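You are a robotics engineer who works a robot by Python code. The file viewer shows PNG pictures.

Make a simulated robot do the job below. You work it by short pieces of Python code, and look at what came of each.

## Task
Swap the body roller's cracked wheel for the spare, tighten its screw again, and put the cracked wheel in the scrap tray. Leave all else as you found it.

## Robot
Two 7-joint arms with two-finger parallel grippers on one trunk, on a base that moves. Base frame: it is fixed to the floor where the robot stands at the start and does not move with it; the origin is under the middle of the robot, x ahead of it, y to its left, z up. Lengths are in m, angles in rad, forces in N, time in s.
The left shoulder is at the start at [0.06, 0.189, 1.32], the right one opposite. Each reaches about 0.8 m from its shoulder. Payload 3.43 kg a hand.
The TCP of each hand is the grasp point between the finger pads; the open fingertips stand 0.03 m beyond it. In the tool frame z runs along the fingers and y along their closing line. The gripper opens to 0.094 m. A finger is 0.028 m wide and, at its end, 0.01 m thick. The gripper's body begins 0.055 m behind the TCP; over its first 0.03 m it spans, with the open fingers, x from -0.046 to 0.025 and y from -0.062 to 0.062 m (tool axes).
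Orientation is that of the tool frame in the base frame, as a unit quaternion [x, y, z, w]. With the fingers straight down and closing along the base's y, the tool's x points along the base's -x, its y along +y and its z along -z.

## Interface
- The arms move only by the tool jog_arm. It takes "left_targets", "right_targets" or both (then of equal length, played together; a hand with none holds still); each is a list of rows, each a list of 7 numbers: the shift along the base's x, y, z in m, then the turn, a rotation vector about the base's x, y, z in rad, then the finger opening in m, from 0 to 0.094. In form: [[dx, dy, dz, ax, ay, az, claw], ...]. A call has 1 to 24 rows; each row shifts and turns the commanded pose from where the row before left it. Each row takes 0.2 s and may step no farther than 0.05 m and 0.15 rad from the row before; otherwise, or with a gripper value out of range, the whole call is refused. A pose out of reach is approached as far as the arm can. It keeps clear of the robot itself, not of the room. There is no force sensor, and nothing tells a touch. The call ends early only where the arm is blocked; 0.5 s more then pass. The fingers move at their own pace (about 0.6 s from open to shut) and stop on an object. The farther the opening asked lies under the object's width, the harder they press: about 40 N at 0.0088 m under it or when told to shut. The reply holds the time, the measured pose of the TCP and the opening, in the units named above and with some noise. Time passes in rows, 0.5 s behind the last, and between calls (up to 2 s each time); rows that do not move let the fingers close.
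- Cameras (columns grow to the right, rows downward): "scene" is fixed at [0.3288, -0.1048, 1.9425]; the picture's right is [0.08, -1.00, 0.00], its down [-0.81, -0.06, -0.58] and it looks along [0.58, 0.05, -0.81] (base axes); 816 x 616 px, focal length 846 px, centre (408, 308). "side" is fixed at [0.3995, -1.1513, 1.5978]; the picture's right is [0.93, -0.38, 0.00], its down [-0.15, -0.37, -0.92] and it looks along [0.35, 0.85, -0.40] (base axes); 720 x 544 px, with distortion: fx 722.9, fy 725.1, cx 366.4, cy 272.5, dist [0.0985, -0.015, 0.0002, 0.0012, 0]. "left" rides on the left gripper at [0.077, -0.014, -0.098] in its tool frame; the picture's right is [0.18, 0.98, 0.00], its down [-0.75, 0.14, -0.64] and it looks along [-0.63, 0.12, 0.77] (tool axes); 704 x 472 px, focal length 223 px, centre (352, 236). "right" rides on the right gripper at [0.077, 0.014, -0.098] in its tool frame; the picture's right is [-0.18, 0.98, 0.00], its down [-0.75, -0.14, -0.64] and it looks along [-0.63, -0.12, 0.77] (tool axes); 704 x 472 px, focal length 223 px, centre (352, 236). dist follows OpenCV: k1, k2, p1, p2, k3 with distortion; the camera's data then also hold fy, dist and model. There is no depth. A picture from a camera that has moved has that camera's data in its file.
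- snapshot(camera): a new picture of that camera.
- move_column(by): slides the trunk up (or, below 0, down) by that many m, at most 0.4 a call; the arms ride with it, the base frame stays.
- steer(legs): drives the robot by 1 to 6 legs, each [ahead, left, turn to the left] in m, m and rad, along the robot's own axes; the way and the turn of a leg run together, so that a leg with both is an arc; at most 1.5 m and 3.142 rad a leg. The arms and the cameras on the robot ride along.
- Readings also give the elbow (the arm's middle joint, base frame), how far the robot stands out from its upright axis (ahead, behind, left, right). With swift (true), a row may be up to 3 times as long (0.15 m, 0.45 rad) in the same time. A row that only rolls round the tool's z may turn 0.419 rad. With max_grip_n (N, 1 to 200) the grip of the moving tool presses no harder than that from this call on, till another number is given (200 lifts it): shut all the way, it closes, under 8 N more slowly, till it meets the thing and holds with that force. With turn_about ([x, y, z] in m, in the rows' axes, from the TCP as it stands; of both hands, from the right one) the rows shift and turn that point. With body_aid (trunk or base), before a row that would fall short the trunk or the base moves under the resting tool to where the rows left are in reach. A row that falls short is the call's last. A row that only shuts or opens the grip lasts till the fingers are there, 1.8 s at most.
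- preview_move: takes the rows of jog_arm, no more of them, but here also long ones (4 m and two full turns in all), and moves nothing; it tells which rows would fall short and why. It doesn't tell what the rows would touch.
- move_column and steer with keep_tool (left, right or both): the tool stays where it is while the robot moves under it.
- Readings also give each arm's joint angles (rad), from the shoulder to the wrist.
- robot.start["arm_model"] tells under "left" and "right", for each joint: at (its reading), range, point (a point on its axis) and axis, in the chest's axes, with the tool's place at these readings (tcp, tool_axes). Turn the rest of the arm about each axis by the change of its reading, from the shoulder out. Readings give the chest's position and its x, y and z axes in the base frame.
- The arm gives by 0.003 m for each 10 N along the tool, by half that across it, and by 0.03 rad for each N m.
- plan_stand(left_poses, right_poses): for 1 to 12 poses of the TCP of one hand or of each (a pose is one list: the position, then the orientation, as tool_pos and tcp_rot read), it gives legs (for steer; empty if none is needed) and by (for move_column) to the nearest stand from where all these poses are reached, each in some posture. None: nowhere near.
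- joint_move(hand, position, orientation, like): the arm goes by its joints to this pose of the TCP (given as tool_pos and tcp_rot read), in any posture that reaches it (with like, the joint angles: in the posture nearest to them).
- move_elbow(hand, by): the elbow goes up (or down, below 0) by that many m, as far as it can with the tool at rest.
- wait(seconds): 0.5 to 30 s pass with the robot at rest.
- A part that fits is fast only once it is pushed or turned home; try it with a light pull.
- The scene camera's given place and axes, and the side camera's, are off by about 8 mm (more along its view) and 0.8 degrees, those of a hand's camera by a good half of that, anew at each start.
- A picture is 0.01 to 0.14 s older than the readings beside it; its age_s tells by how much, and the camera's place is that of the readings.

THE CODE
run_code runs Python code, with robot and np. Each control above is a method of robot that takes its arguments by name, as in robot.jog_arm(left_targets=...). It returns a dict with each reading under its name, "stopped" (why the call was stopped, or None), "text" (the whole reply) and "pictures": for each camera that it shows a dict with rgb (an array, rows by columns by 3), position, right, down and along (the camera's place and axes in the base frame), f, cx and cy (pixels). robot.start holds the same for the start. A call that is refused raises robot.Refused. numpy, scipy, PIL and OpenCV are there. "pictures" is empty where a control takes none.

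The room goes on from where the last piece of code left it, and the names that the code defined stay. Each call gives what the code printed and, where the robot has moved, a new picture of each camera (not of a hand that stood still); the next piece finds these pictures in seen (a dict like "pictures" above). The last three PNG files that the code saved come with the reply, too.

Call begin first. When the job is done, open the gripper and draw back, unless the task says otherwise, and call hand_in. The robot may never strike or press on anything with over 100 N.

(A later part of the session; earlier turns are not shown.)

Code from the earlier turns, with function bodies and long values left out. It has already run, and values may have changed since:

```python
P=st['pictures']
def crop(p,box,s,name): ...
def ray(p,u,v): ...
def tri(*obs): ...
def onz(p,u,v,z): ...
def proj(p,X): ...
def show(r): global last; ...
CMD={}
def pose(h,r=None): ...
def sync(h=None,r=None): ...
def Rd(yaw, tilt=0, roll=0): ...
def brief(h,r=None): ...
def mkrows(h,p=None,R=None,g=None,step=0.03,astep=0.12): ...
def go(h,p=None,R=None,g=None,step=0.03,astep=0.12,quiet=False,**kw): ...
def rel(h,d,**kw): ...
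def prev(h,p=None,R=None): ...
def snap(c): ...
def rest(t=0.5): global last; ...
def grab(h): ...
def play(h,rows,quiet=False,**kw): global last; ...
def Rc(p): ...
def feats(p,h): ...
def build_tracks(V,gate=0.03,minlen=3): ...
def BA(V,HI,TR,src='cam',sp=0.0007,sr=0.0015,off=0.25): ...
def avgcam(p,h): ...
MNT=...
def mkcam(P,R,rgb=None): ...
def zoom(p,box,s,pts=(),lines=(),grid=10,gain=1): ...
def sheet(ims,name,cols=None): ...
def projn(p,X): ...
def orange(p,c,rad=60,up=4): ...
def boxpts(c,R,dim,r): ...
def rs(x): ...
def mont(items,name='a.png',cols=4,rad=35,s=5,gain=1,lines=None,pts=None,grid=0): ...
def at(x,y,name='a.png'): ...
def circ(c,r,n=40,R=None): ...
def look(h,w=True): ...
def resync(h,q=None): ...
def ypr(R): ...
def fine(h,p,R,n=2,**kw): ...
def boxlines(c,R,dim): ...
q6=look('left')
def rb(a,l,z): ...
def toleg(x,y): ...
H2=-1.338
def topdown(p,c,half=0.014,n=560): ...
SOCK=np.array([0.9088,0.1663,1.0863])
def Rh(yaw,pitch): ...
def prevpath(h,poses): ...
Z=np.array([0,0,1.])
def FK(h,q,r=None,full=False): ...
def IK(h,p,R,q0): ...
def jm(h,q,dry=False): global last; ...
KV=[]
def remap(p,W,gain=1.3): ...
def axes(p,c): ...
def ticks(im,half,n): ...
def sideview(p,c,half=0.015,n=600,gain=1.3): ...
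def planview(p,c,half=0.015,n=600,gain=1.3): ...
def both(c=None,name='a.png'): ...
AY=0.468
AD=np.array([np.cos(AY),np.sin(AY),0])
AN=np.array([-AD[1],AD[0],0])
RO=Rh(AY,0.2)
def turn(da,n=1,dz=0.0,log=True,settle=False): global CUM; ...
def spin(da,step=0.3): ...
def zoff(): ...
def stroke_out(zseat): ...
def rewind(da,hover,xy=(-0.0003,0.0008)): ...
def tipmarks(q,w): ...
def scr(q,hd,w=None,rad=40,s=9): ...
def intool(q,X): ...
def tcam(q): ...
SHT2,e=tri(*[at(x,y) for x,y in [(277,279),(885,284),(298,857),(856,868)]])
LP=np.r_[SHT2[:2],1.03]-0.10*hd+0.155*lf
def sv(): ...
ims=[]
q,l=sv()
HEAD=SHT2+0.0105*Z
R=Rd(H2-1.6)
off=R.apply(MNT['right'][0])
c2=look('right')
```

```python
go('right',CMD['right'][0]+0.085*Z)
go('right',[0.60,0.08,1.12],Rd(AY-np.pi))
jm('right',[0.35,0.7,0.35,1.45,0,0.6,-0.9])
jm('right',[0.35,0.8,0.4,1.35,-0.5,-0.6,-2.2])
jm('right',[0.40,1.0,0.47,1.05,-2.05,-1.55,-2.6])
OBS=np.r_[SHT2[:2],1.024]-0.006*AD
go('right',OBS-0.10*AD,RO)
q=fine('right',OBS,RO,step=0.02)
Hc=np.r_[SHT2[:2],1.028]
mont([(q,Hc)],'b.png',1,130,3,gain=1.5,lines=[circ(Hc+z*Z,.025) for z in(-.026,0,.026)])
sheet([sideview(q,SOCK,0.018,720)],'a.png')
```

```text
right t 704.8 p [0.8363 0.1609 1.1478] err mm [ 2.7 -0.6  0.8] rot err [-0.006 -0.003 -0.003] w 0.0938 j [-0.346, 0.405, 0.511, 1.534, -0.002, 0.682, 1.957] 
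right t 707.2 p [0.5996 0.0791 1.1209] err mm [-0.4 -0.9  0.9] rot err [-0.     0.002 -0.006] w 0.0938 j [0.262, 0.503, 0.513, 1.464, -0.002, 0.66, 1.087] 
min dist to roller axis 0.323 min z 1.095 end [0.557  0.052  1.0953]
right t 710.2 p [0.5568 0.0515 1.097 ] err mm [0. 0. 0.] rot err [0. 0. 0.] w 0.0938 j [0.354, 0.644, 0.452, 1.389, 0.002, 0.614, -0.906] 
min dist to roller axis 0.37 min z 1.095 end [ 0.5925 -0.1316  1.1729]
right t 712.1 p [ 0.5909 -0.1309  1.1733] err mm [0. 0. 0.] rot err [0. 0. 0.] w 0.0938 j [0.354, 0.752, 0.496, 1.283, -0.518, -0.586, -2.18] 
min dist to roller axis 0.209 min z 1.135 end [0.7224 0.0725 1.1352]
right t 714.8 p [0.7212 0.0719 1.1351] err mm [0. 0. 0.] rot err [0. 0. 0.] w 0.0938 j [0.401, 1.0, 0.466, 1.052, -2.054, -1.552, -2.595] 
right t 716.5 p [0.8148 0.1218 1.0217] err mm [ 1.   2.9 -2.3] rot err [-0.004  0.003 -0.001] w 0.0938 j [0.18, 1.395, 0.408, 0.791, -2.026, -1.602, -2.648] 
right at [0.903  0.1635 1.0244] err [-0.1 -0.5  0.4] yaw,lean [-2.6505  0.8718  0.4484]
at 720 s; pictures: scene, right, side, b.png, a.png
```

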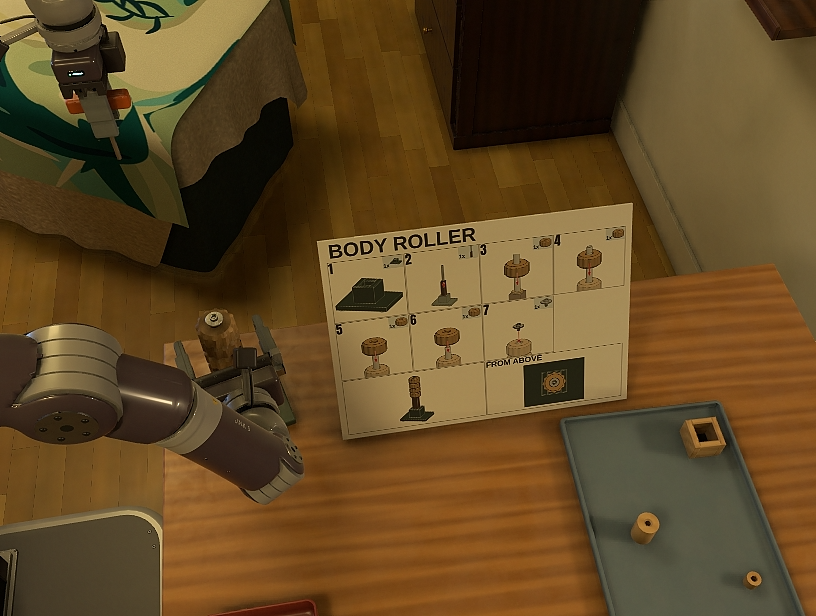

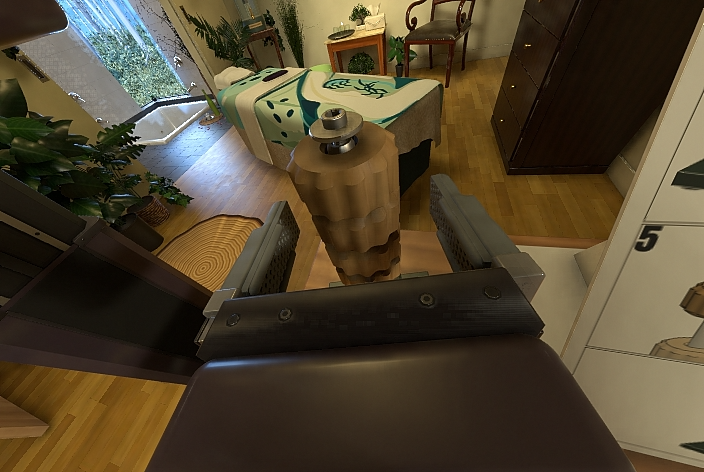

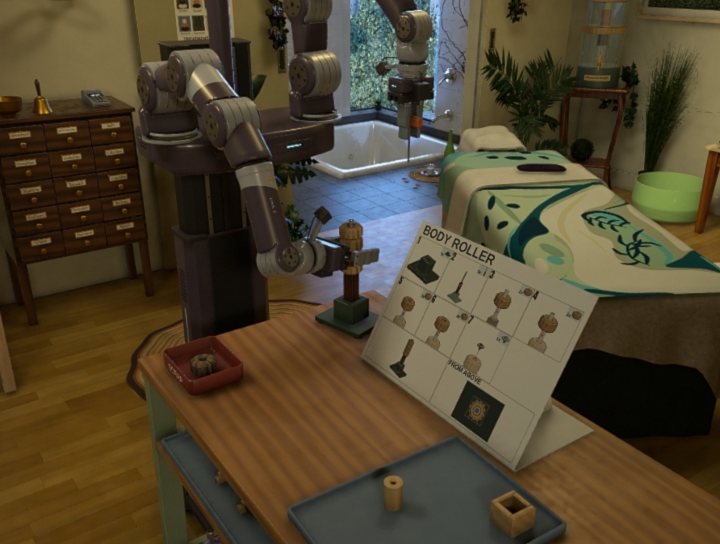

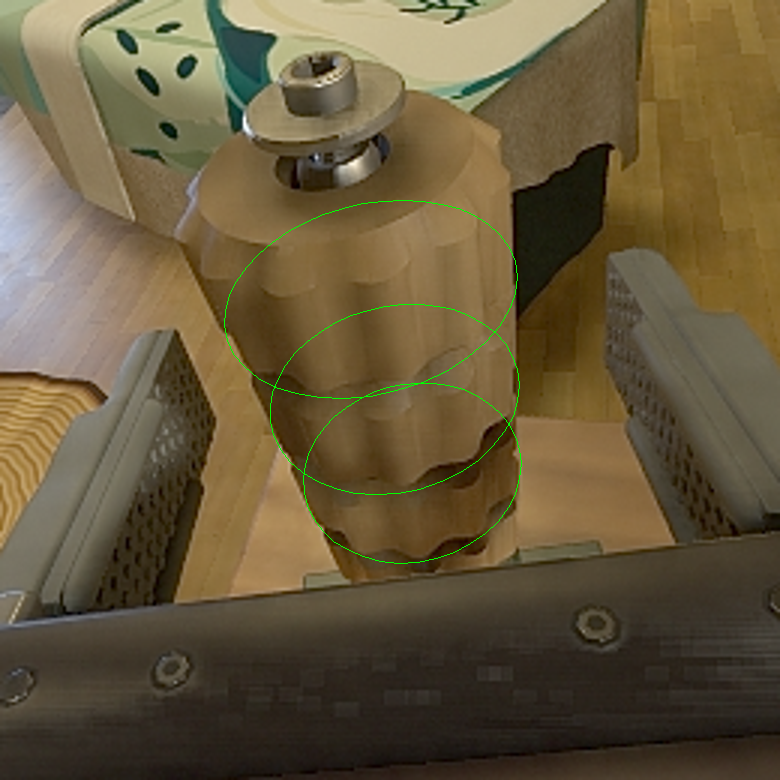

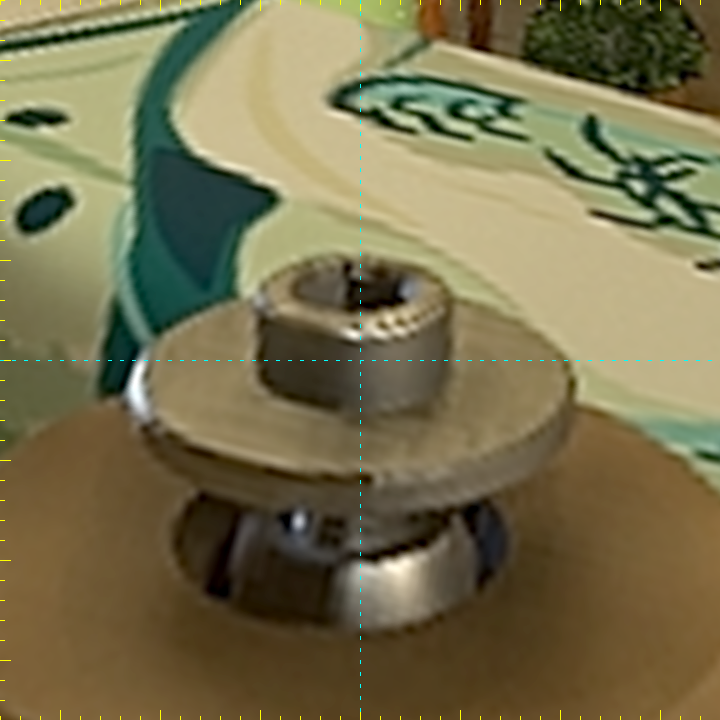

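```python
rel('right',0.0005*AN,g=0.06,quiet=True);rest(1.0)
go('right',g=0.0,max_grip_n=7);go('right',g=0.0,max_grip_n=20)
resync('left')
go('left',SOCK+0.15*Z+[0.03,0.02,0],Rd(H2))
go('left',SOCK+0.125*Z,Rd(np.radians(14.7)))
fine('left',SOCK+[0,0.0005,0.099],Rd(np.radians(14.7)),step=0.01)
go('left',SOCK+[0,0.0005,0.092],step=0.002,quiet=True);a,b=both(SOCK+0.004*Z)
```

```text
right t 724.7 p [0.9033 0.1632 1.0258] err mm [ 0.4 -1.3  1.8] rot err [0.001 0.003 0.011] w 0.0522 j [-0.023, 1.278, 0.517, 0.904, -1.85, -1.48, -2.707] 
right t 725.2 p [0.9045 0.1634 1.0247] err mm [ 1.6 -1.1  0.7] rot err [0.003 0.001 0.007] w 0.0516 j [-0.024, 1.278, 0.515, 0.904, -1.85, -1.48, -2.704] 
left t 728.5 p [0.9391 0.1855 1.2383] err mm [ 0.3 -0.8  2. ] rot err [ 0.002 -0.004 -0.   ] w 0.0214 j [-0.333, 0.246, 0.469, 1.494, -0.005, 0.929, 0.333] 
left t 731.7 p [0.9096 0.1667 1.212 ] err mm [0.8 0.4 0.7] rot err [-0.001 -0.006  0.002] w 0.0214 j [-0.398, 0.354, 0.468, 1.417, -0.007, 0.901, 1.995] 
left at [0.9069 0.1666 1.1859] err [-1.9 -0.2  0.6] yaw,lean [ 0.2576  0.0017 -0.0031]
L tcp-SOCK [-0.6 -0.3 93.7] cmd [ 0.   0.5 92. ] yaw deg 14.7 lean [ 0.0017 -0.0032] j7 1.993 w 0.0214
img right: R [ 0.564  -0.8258] L [ 0.4355 -0.9002]
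at 737 s; pictures: scene, right, left, side, a.png
```

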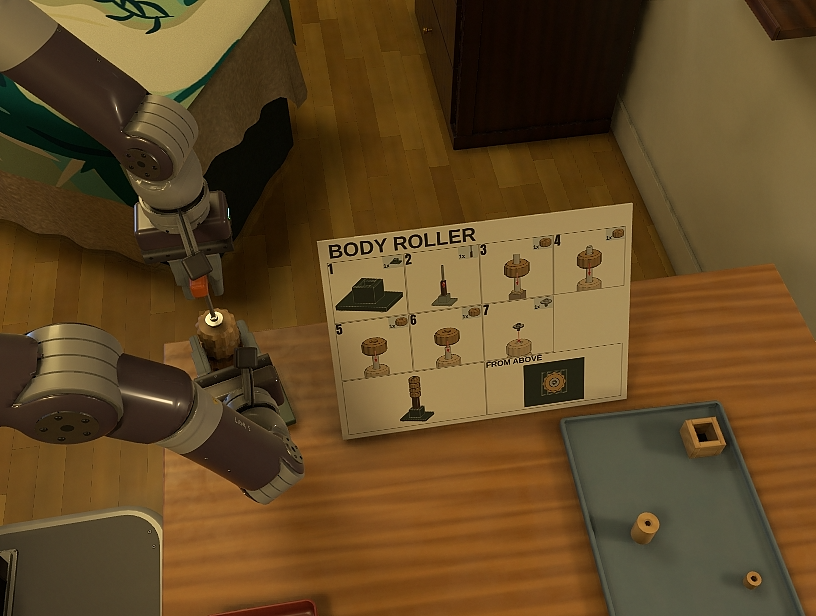

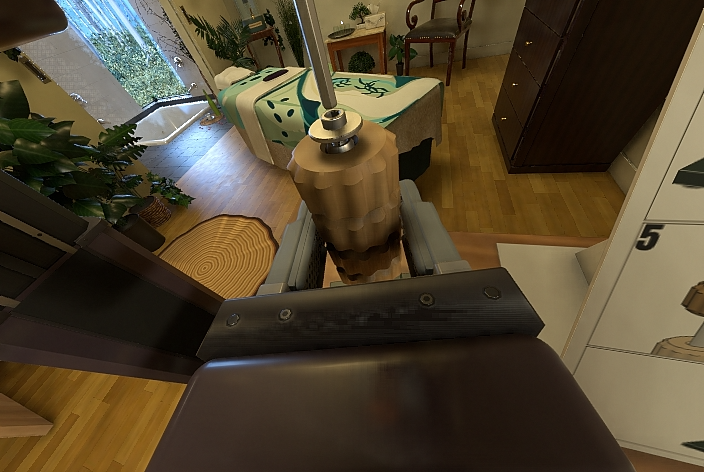

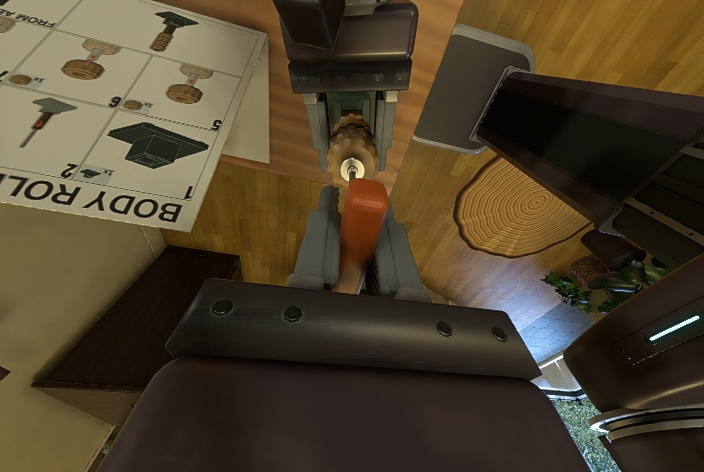

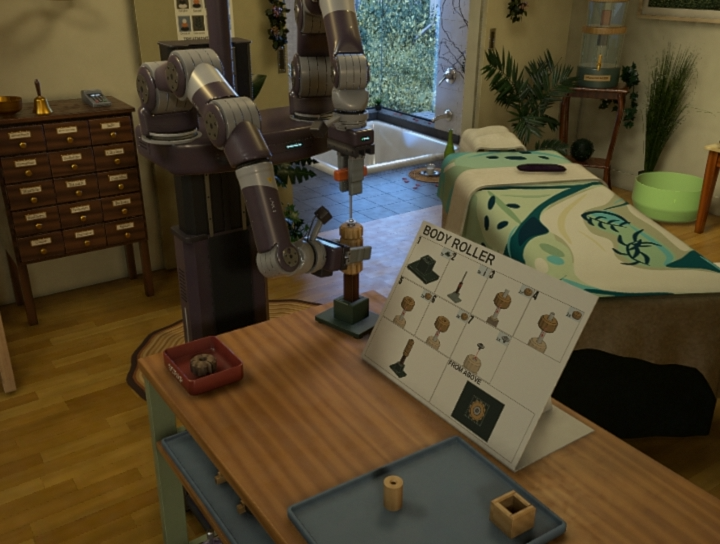

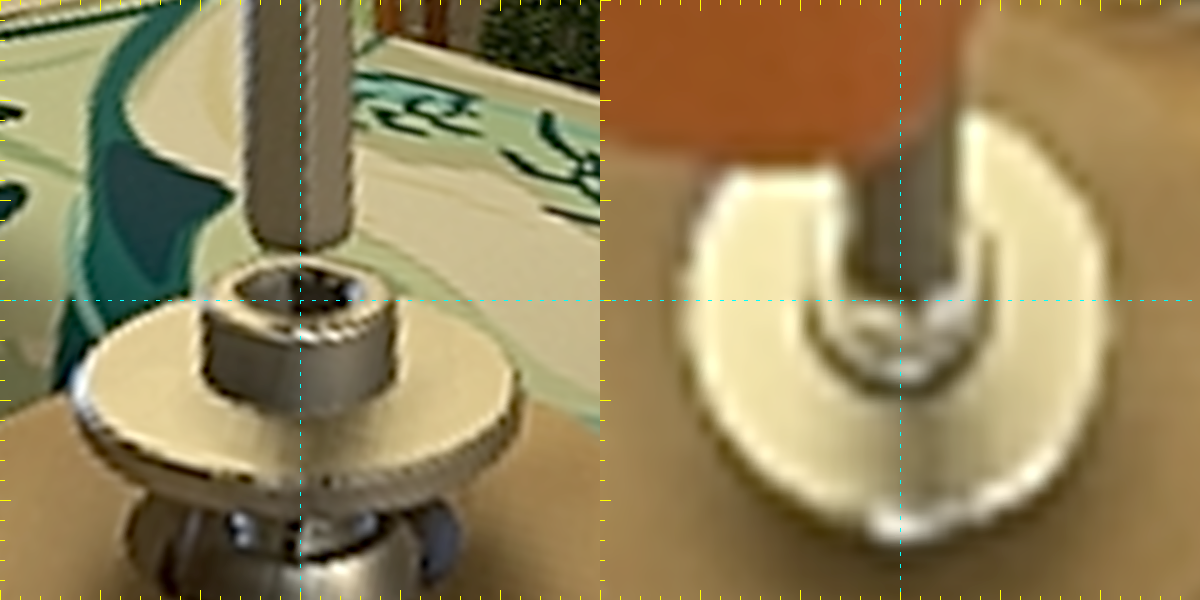

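```python
ims=[]
for d in (0.003,0.002,0.0022):
    rel('left',[0,0,-d],step=0.001,quiet=True);a,b=both(name=None);ims.append(sideview(b,SOCK,0.015,450))
sheet(ims,'a.png',3)
```

```text
L tcp-SOCK [-1.7  0.2 90.8] cmd [ 0.   0.5 89. ] yaw deg 14.7 lean [ 0.0015 -0.0039] j7 1.993 w 0.0214
L tcp-SOCK [-1.9 -0.2 90.7] cmd [ 0.   0.5 87. ] yaw deg 14.7 lean [ 0.0027 -0.0034] j7 1.993 w 0.0214
L tcp-SOCK [-2.  -0.3 90.6] cmd [ 0.   0.5 84.8] yaw deg 14.7 lean [ 0.0019 -0.005 ] j7 1.993 w 0.0214
at 741 s; pictures: scene, left, side, a.png
```

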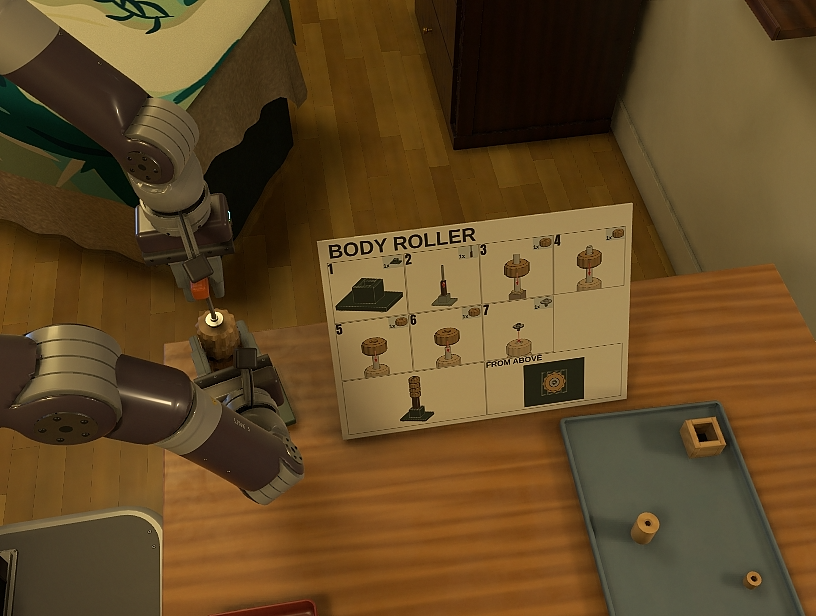

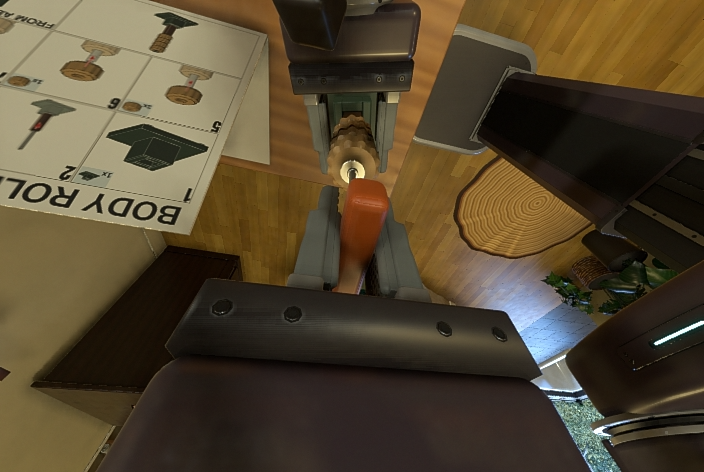

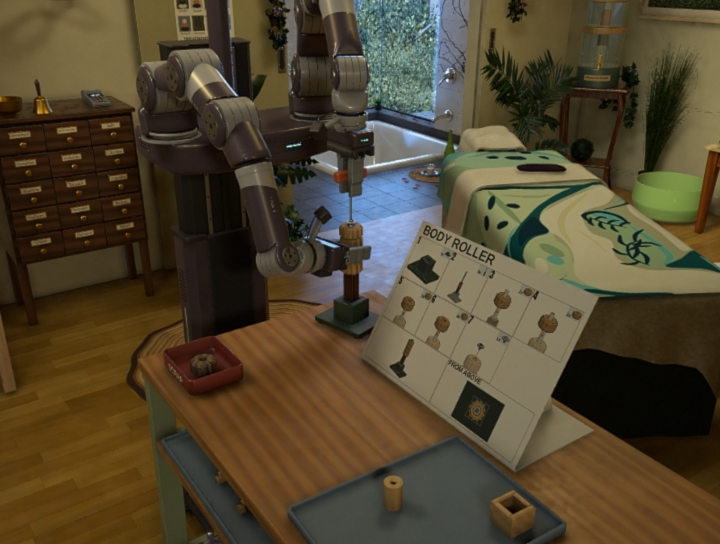

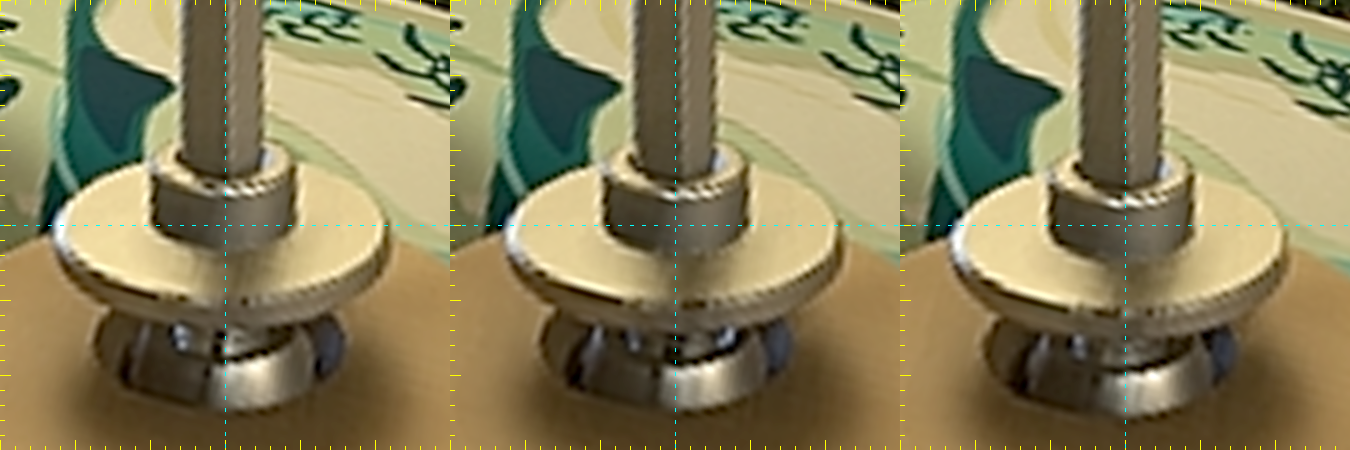

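```python
rel('left',[0,0,0.011],step=0.003,quiet=True)
spin(np.radians(-60));a=resync('left')
go('left',SOCK+[-0.0002,0.0005,0.0925],step=0.002,quiet=True);a,b=both(SOCK+0.004*Z)
```

```text
L tcp-SOCK [ 0.6 -0.5 93.7] cmd [-0.2  0.5 92.5] yaw deg -45.1 lean [0.0002 0.0001] j7 0.944 w 0.0214
img right: R [ 0.5607 -0.828 ] L [-0.554  -0.8325]
at 745 s; pictures: scene, left, side, a.png
```

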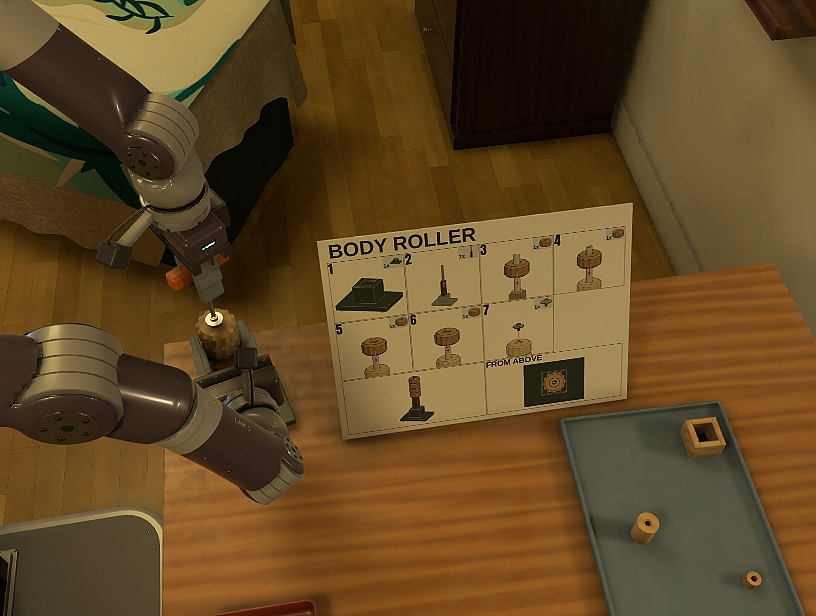

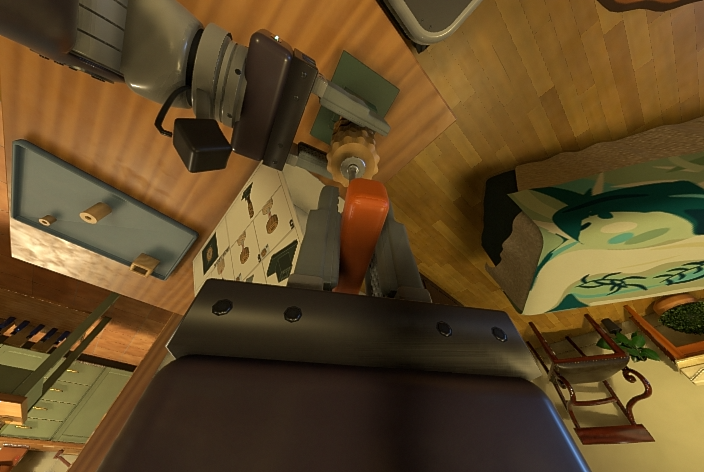

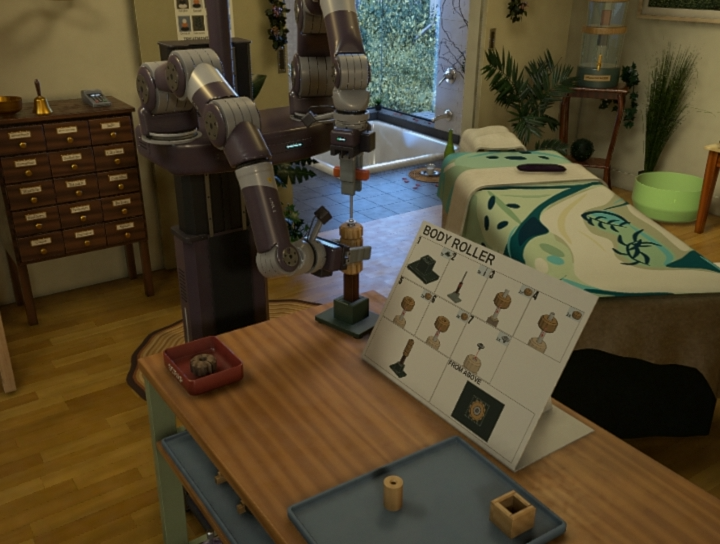

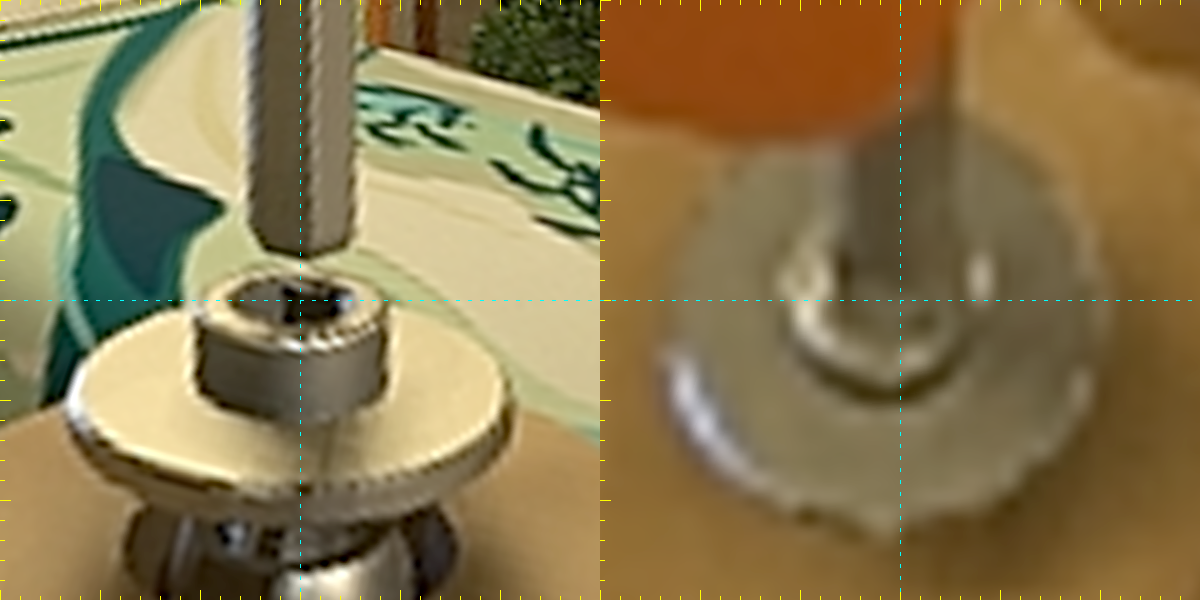

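```python
rel('left',[0.0002,0.00075,-0.0018],quiet=True);a,b=both(SOCK+0.004*Z)
```

```text
L tcp-SOCK [-0.5  1.4 90.4] cmd [ 0.   1.3 90.7] yaw deg -45.0 lean [-0.0015 -0.0013] j7 0.944 w 0.0214
img right: R [ 0.5601 -0.8284] L [-0.5651 -0.825 ]
at 746 s; pictures: scene, side, a.png
```

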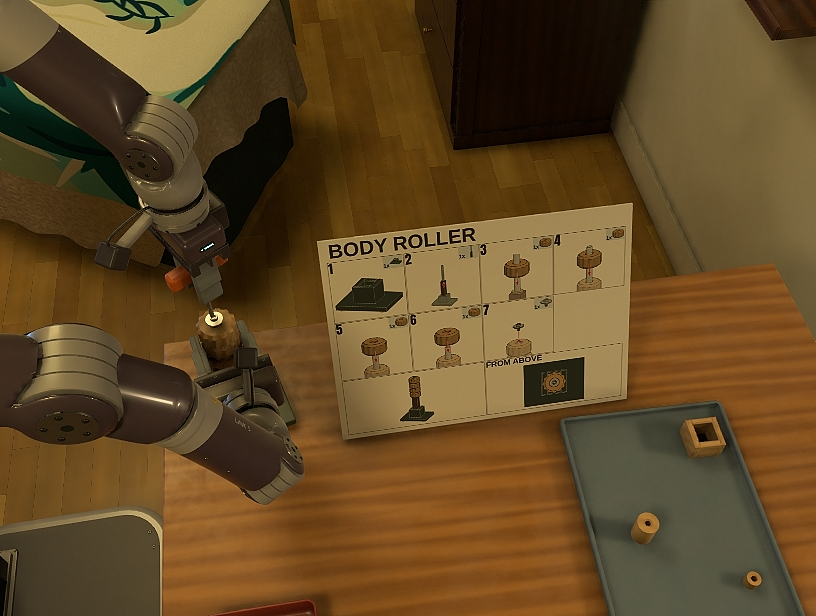

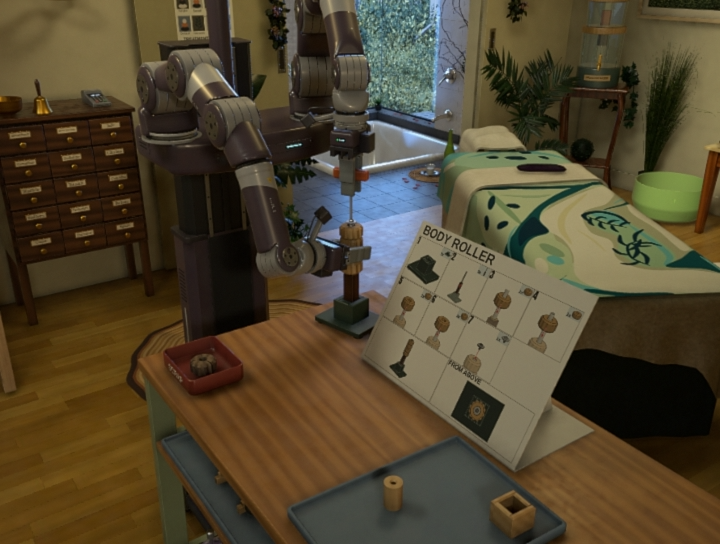

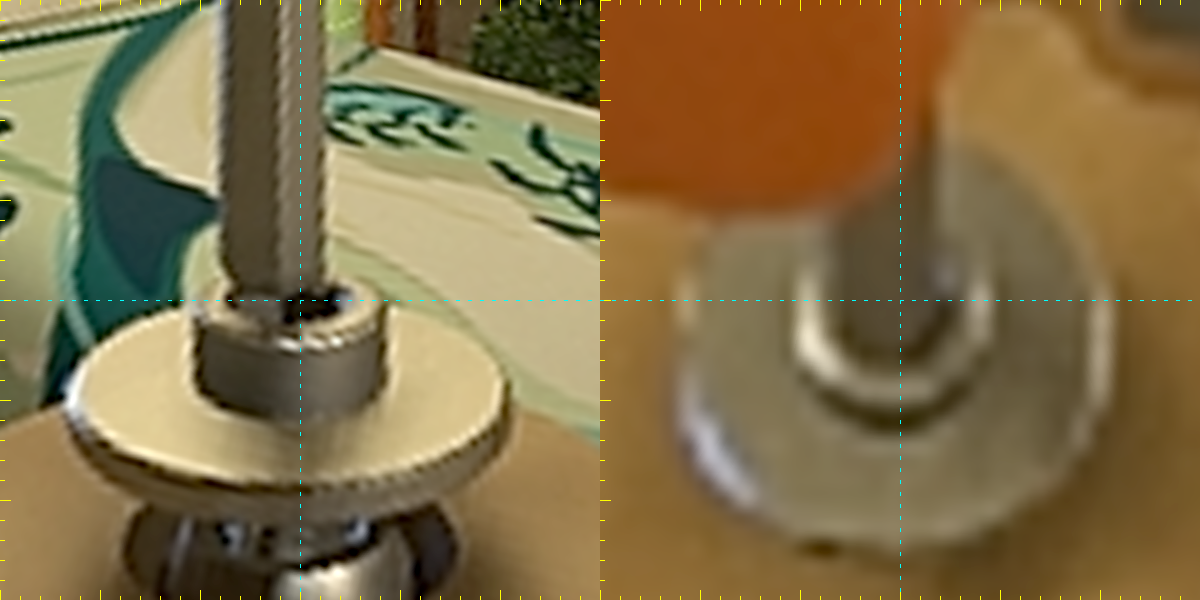

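```python
rel('left',[0.00025,-0.0006,0],quiet=True);a,b=both(SOCK+0.004*Z)
```

```text
L tcp-SOCK [ 0.3  0.  91.6] cmd [ 0.2  0.7 90.7] yaw deg -45.0 lean [-0.001   0.0006] j7 0.942 w 0.0214
img right: R [ 0.5611 -0.8277] L [-0.5558 -0.8313]
at 747 s; pictures: scene, side, a.png
```

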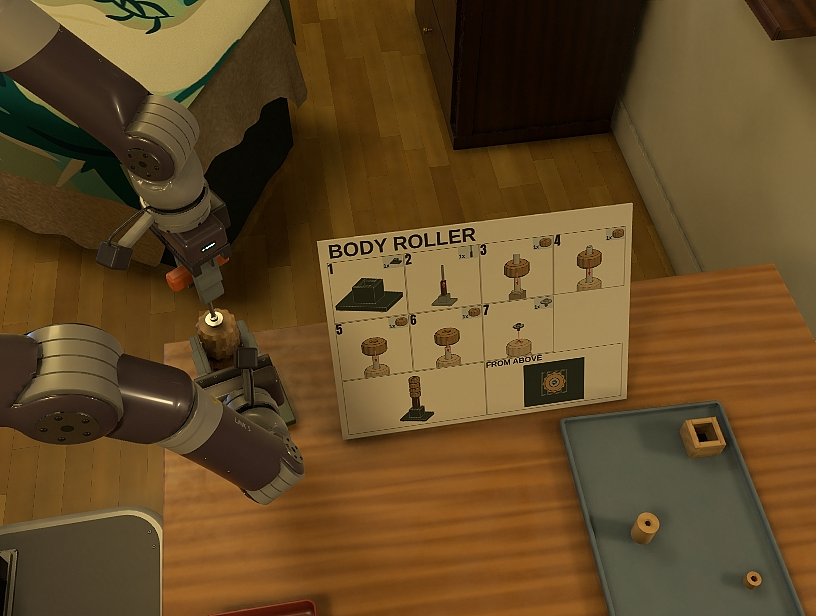

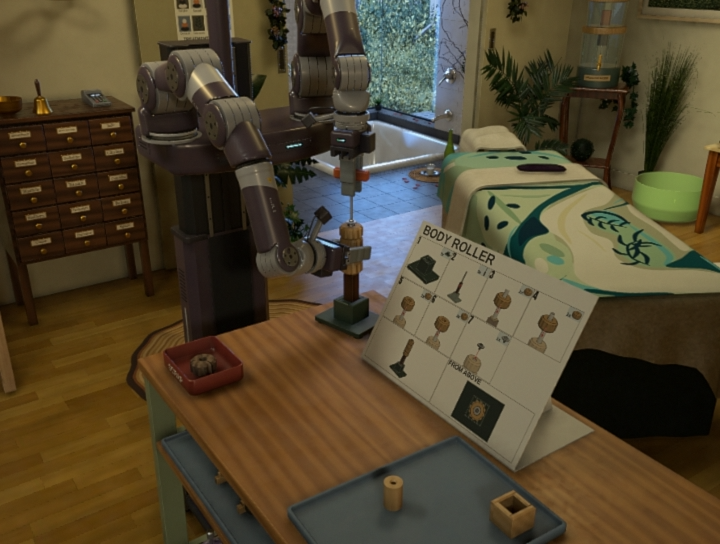

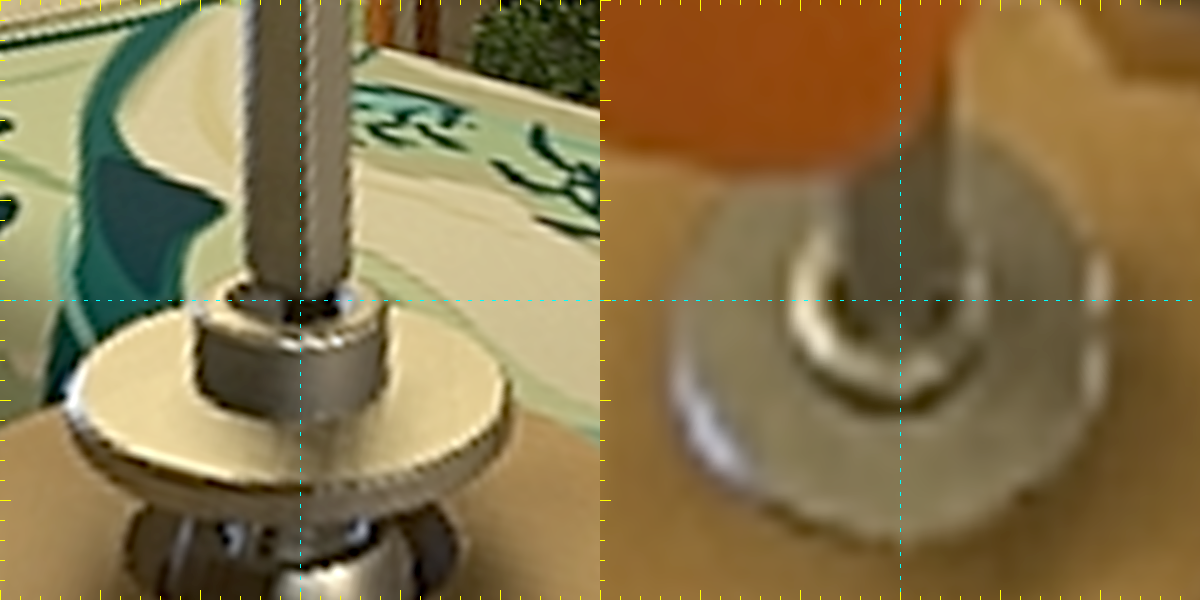

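```python
ims=[]
for d in ([0,0.00025,-0.0025],[0,0,-0.002],[0,0,-0.0012]):
    rel('left',d,step=0.001,quiet=True);a,b=both(name=None);ims.append(sideview(b,SOCK,0.015,450))
    if (a['tp']-CMD['left'][0])[2]>0.003: break
sheet(ims,'a.png',3)
```

```text
L tcp-SOCK [ 1.2 -0.5 89.5] cmd [ 0.2  0.9 88.2] yaw deg -45.0 lean [-0.001  -0.0013] j7 0.941 w 0.0214
L tcp-SOCK [ 0.6  0.4 86.9] cmd [ 0.2  0.9 86.2] yaw deg -45.0 lean [-0.0018 -0.0006] j7 0.942 w 0.0214
L tcp-SOCK [ 0.1  1.1 86.6] cmd [ 0.2  0.9 85. ] yaw deg -45.0 lean [-0.0003 -0.0024] j7 0.944 w 0.0214
at 751 s; pictures: scene, left, side, a.png
```

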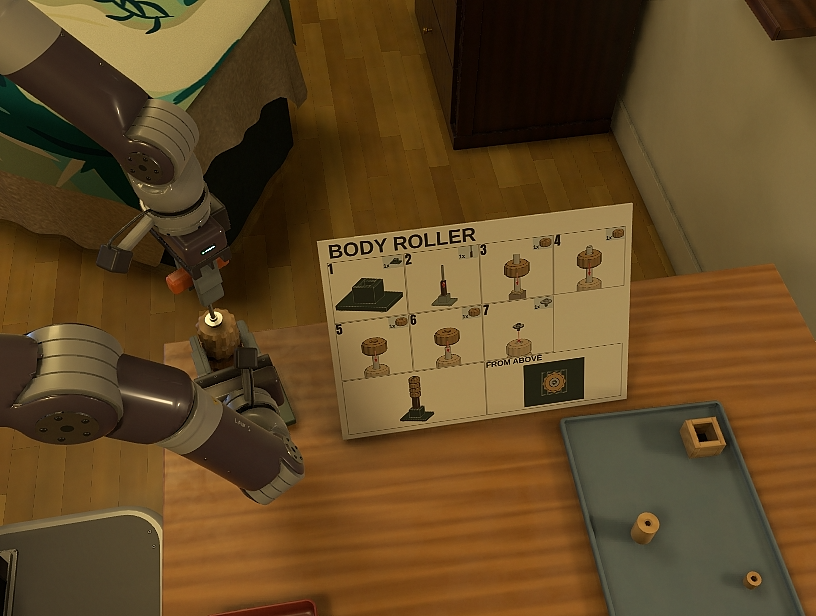

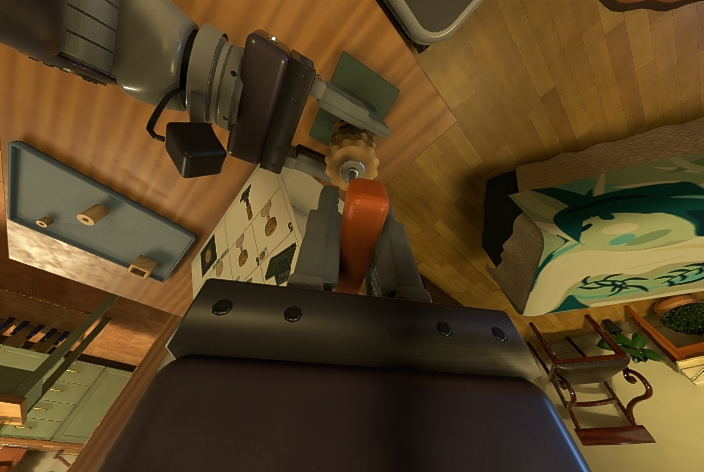

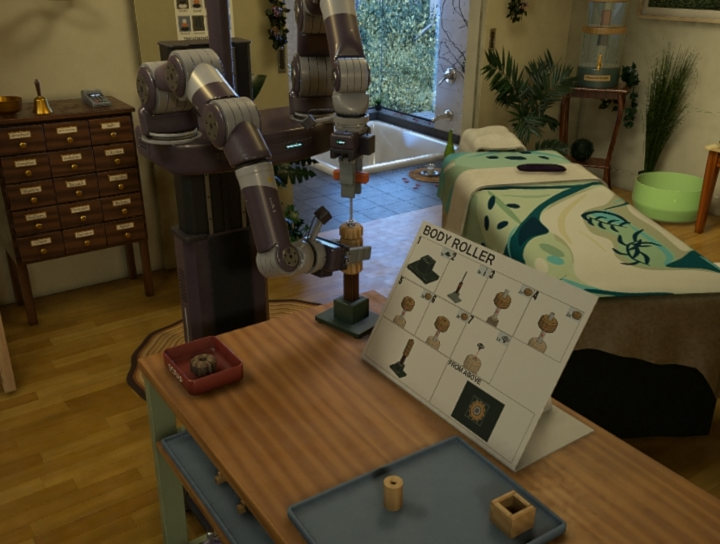

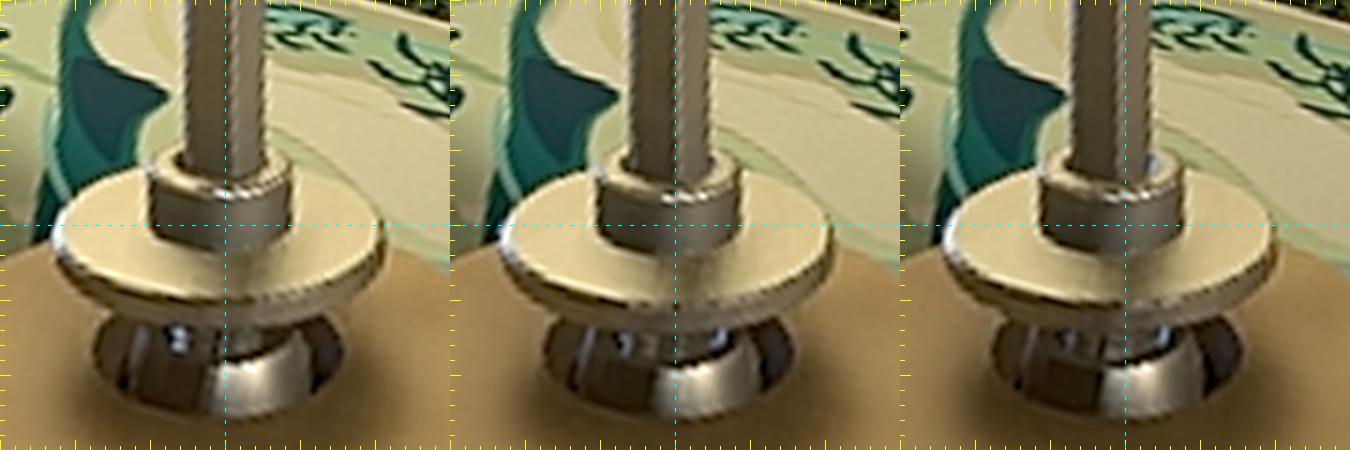

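```python
CUM=0.0
turn(np.radians(105),12);a,b=both(name=None);ims=[sideview(b,SOCK-0.002*Z,0.013,400)]
for i in range(5):
    turn(np.radians(-324/5),8,dz=-0.00018);a,b=both(name=None);ims.append(sideview(b,SOCK-0.002*Z,0.013,400))
sheet(ims,'a.png',3)
```

```text
cum 105.0 lagL -0.014 j1+j7 2.368 dz 2.4 xy [-0.3  2.2] wL 0.0217 | rotR 0.007 wR 0.0515
L tcp-SOCK [ 0.4  2.3 87. ] cmd [ 0.2  0.9 85. ] yaw deg 59.8 lean [0.0033 0.0007] j7 2.779 w 0.0216
cum 40.2 lagL -0.004 j1+j7 1.250 dz 2.4 xy [0.1 1.8] wL 0.0216 | rotR 0.007 wR 0.0515
L tcp-SOCK [ 1.1  2.  87.4] cmd [ 0.2  0.9 84.8] yaw deg -5.1 lean [0.0037 0.0003] j7 1.648 w 0.0216
cum -24.6 lagL -0.003 j1+j7 0.114 dz 2.3 xy [0.1 1.5] wL 0.0216 | rotR 0.008 wR 0.0515
L tcp-SOCK [ 0.4  1.4 86.8] cmd [ 0.2  0.9 84.6] yaw deg -69.8 lean [-0.001  -0.0026] j7 0.51 w 0.0216
cum -89.4 lagL 0.001 j1+j7 -1.016 dz 2.1 xy [0.2 1.4] wL 0.0216 | rotR 0.008 wR 0.0515
L tcp-SOCK [ 0.2  1.6 86.2] cmd [ 0.2  0.9 84.5] yaw deg -134.4 lean [0.0002 0.0006] j7 -0.618 w 0.0216
cum -154.2 lagL -0.001 j1+j7 -2.142 dz 2.1 xy [0.1 1. ] wL 0.0216 | rotR 0.010 wR 0.0515
L tcp-SOCK [ 0.8  2.  86.2] cmd [ 0.2  0.9 84.3] yaw deg 160.9 lean [0.0026 0.0025] j7 -1.742 w 0.0216
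cum -219.0 lagL -0.002 j1+j7 -3.273 dz 0.9 xy [0.9 1.1] wL 0.0216 | rotR 0.008 wR 0.0515
L tcp-SOCK [ 1.2  1.4 85.4] cmd [ 0.2  0.9 84.1] yaw deg 95.8 lean [0.0074 0.0021] j7 -2.869 w 0.0216
at 768 s; pictures: scene, left, side, a.png
```

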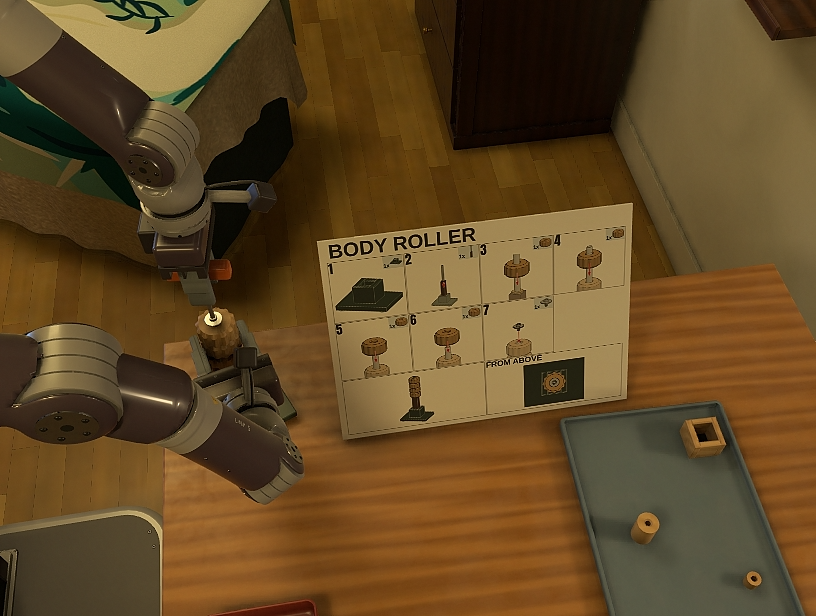

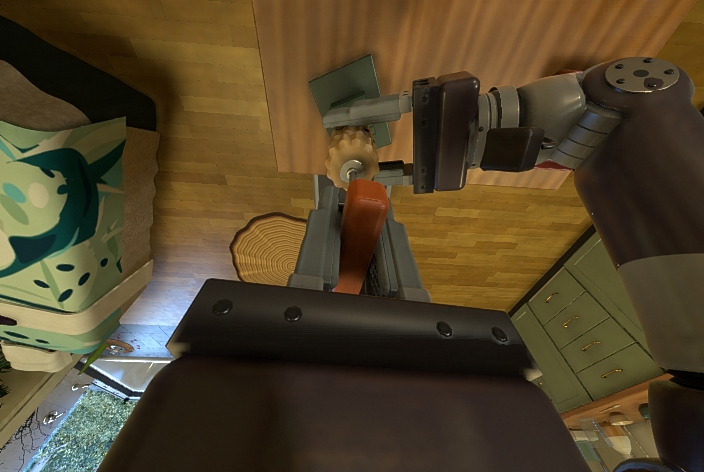

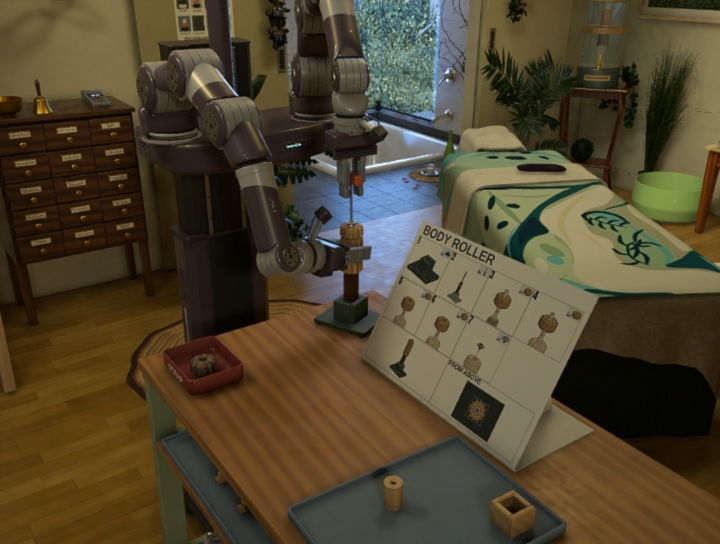

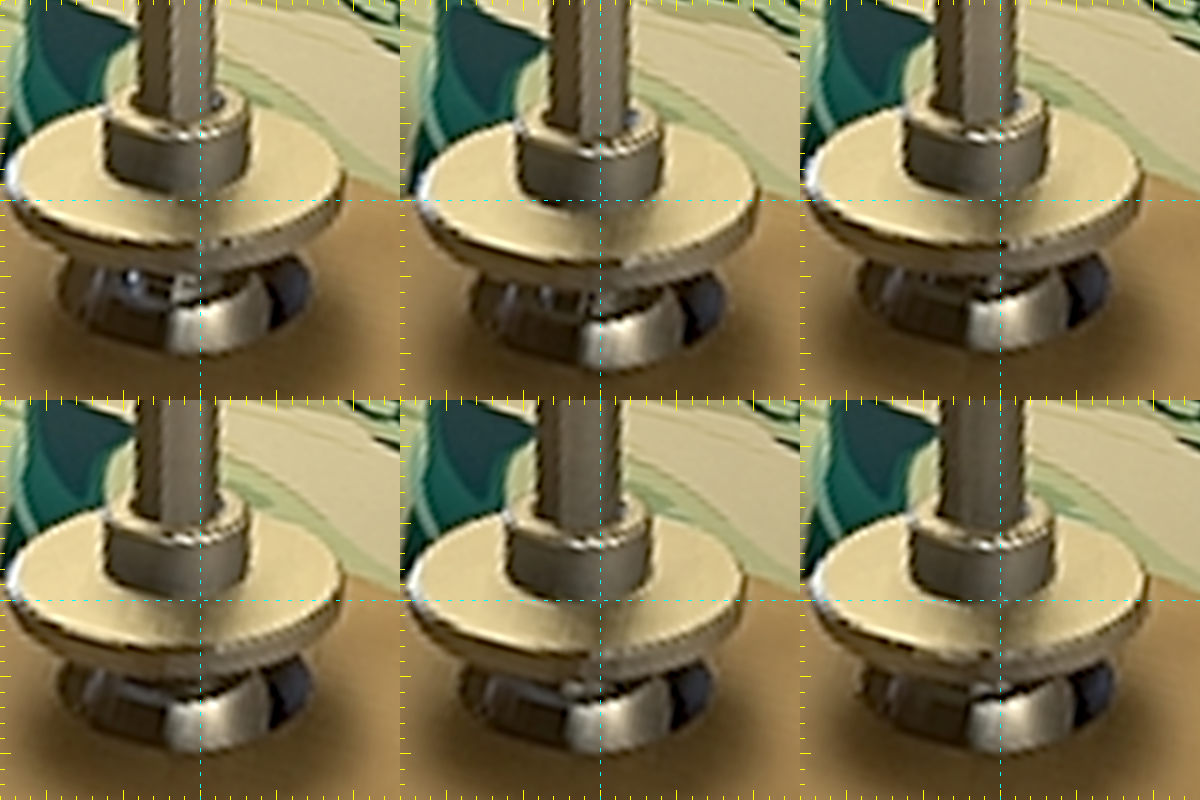

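```python
sc=snap('scene');l=look('left')
sheet([zoom(P['scene'],(180,350,310,465),5,grid=0,gain=1.4),zoom(sc,(180,350,310,465),5,grid=0,gain=1.4)],'a.png')
sheet([zoom(q6,(320,160,410,300),5,grid=0,gain=1.4),zoom(KV[0][0],(320,160,410,300),5,grid=0,gain=1.4),zoom(l,(320,160,410,300),5,grid=0,gain=1.4)],'b.png')
mont([(l,np.r_[SOCK[:2],0.864])],'c.png',1,70,6,gain=1.5,lines=[np.array([[0.9232,0.246,0.864],[0.9807,0.1307,0.864],[0.8936,0.086,0.864],[0.8361,0.2013,0.864],[0.9232,0.246,0.864]])])
```

```text
at 768 s; pictures: scene, side, a.png, b.png, c.png
```

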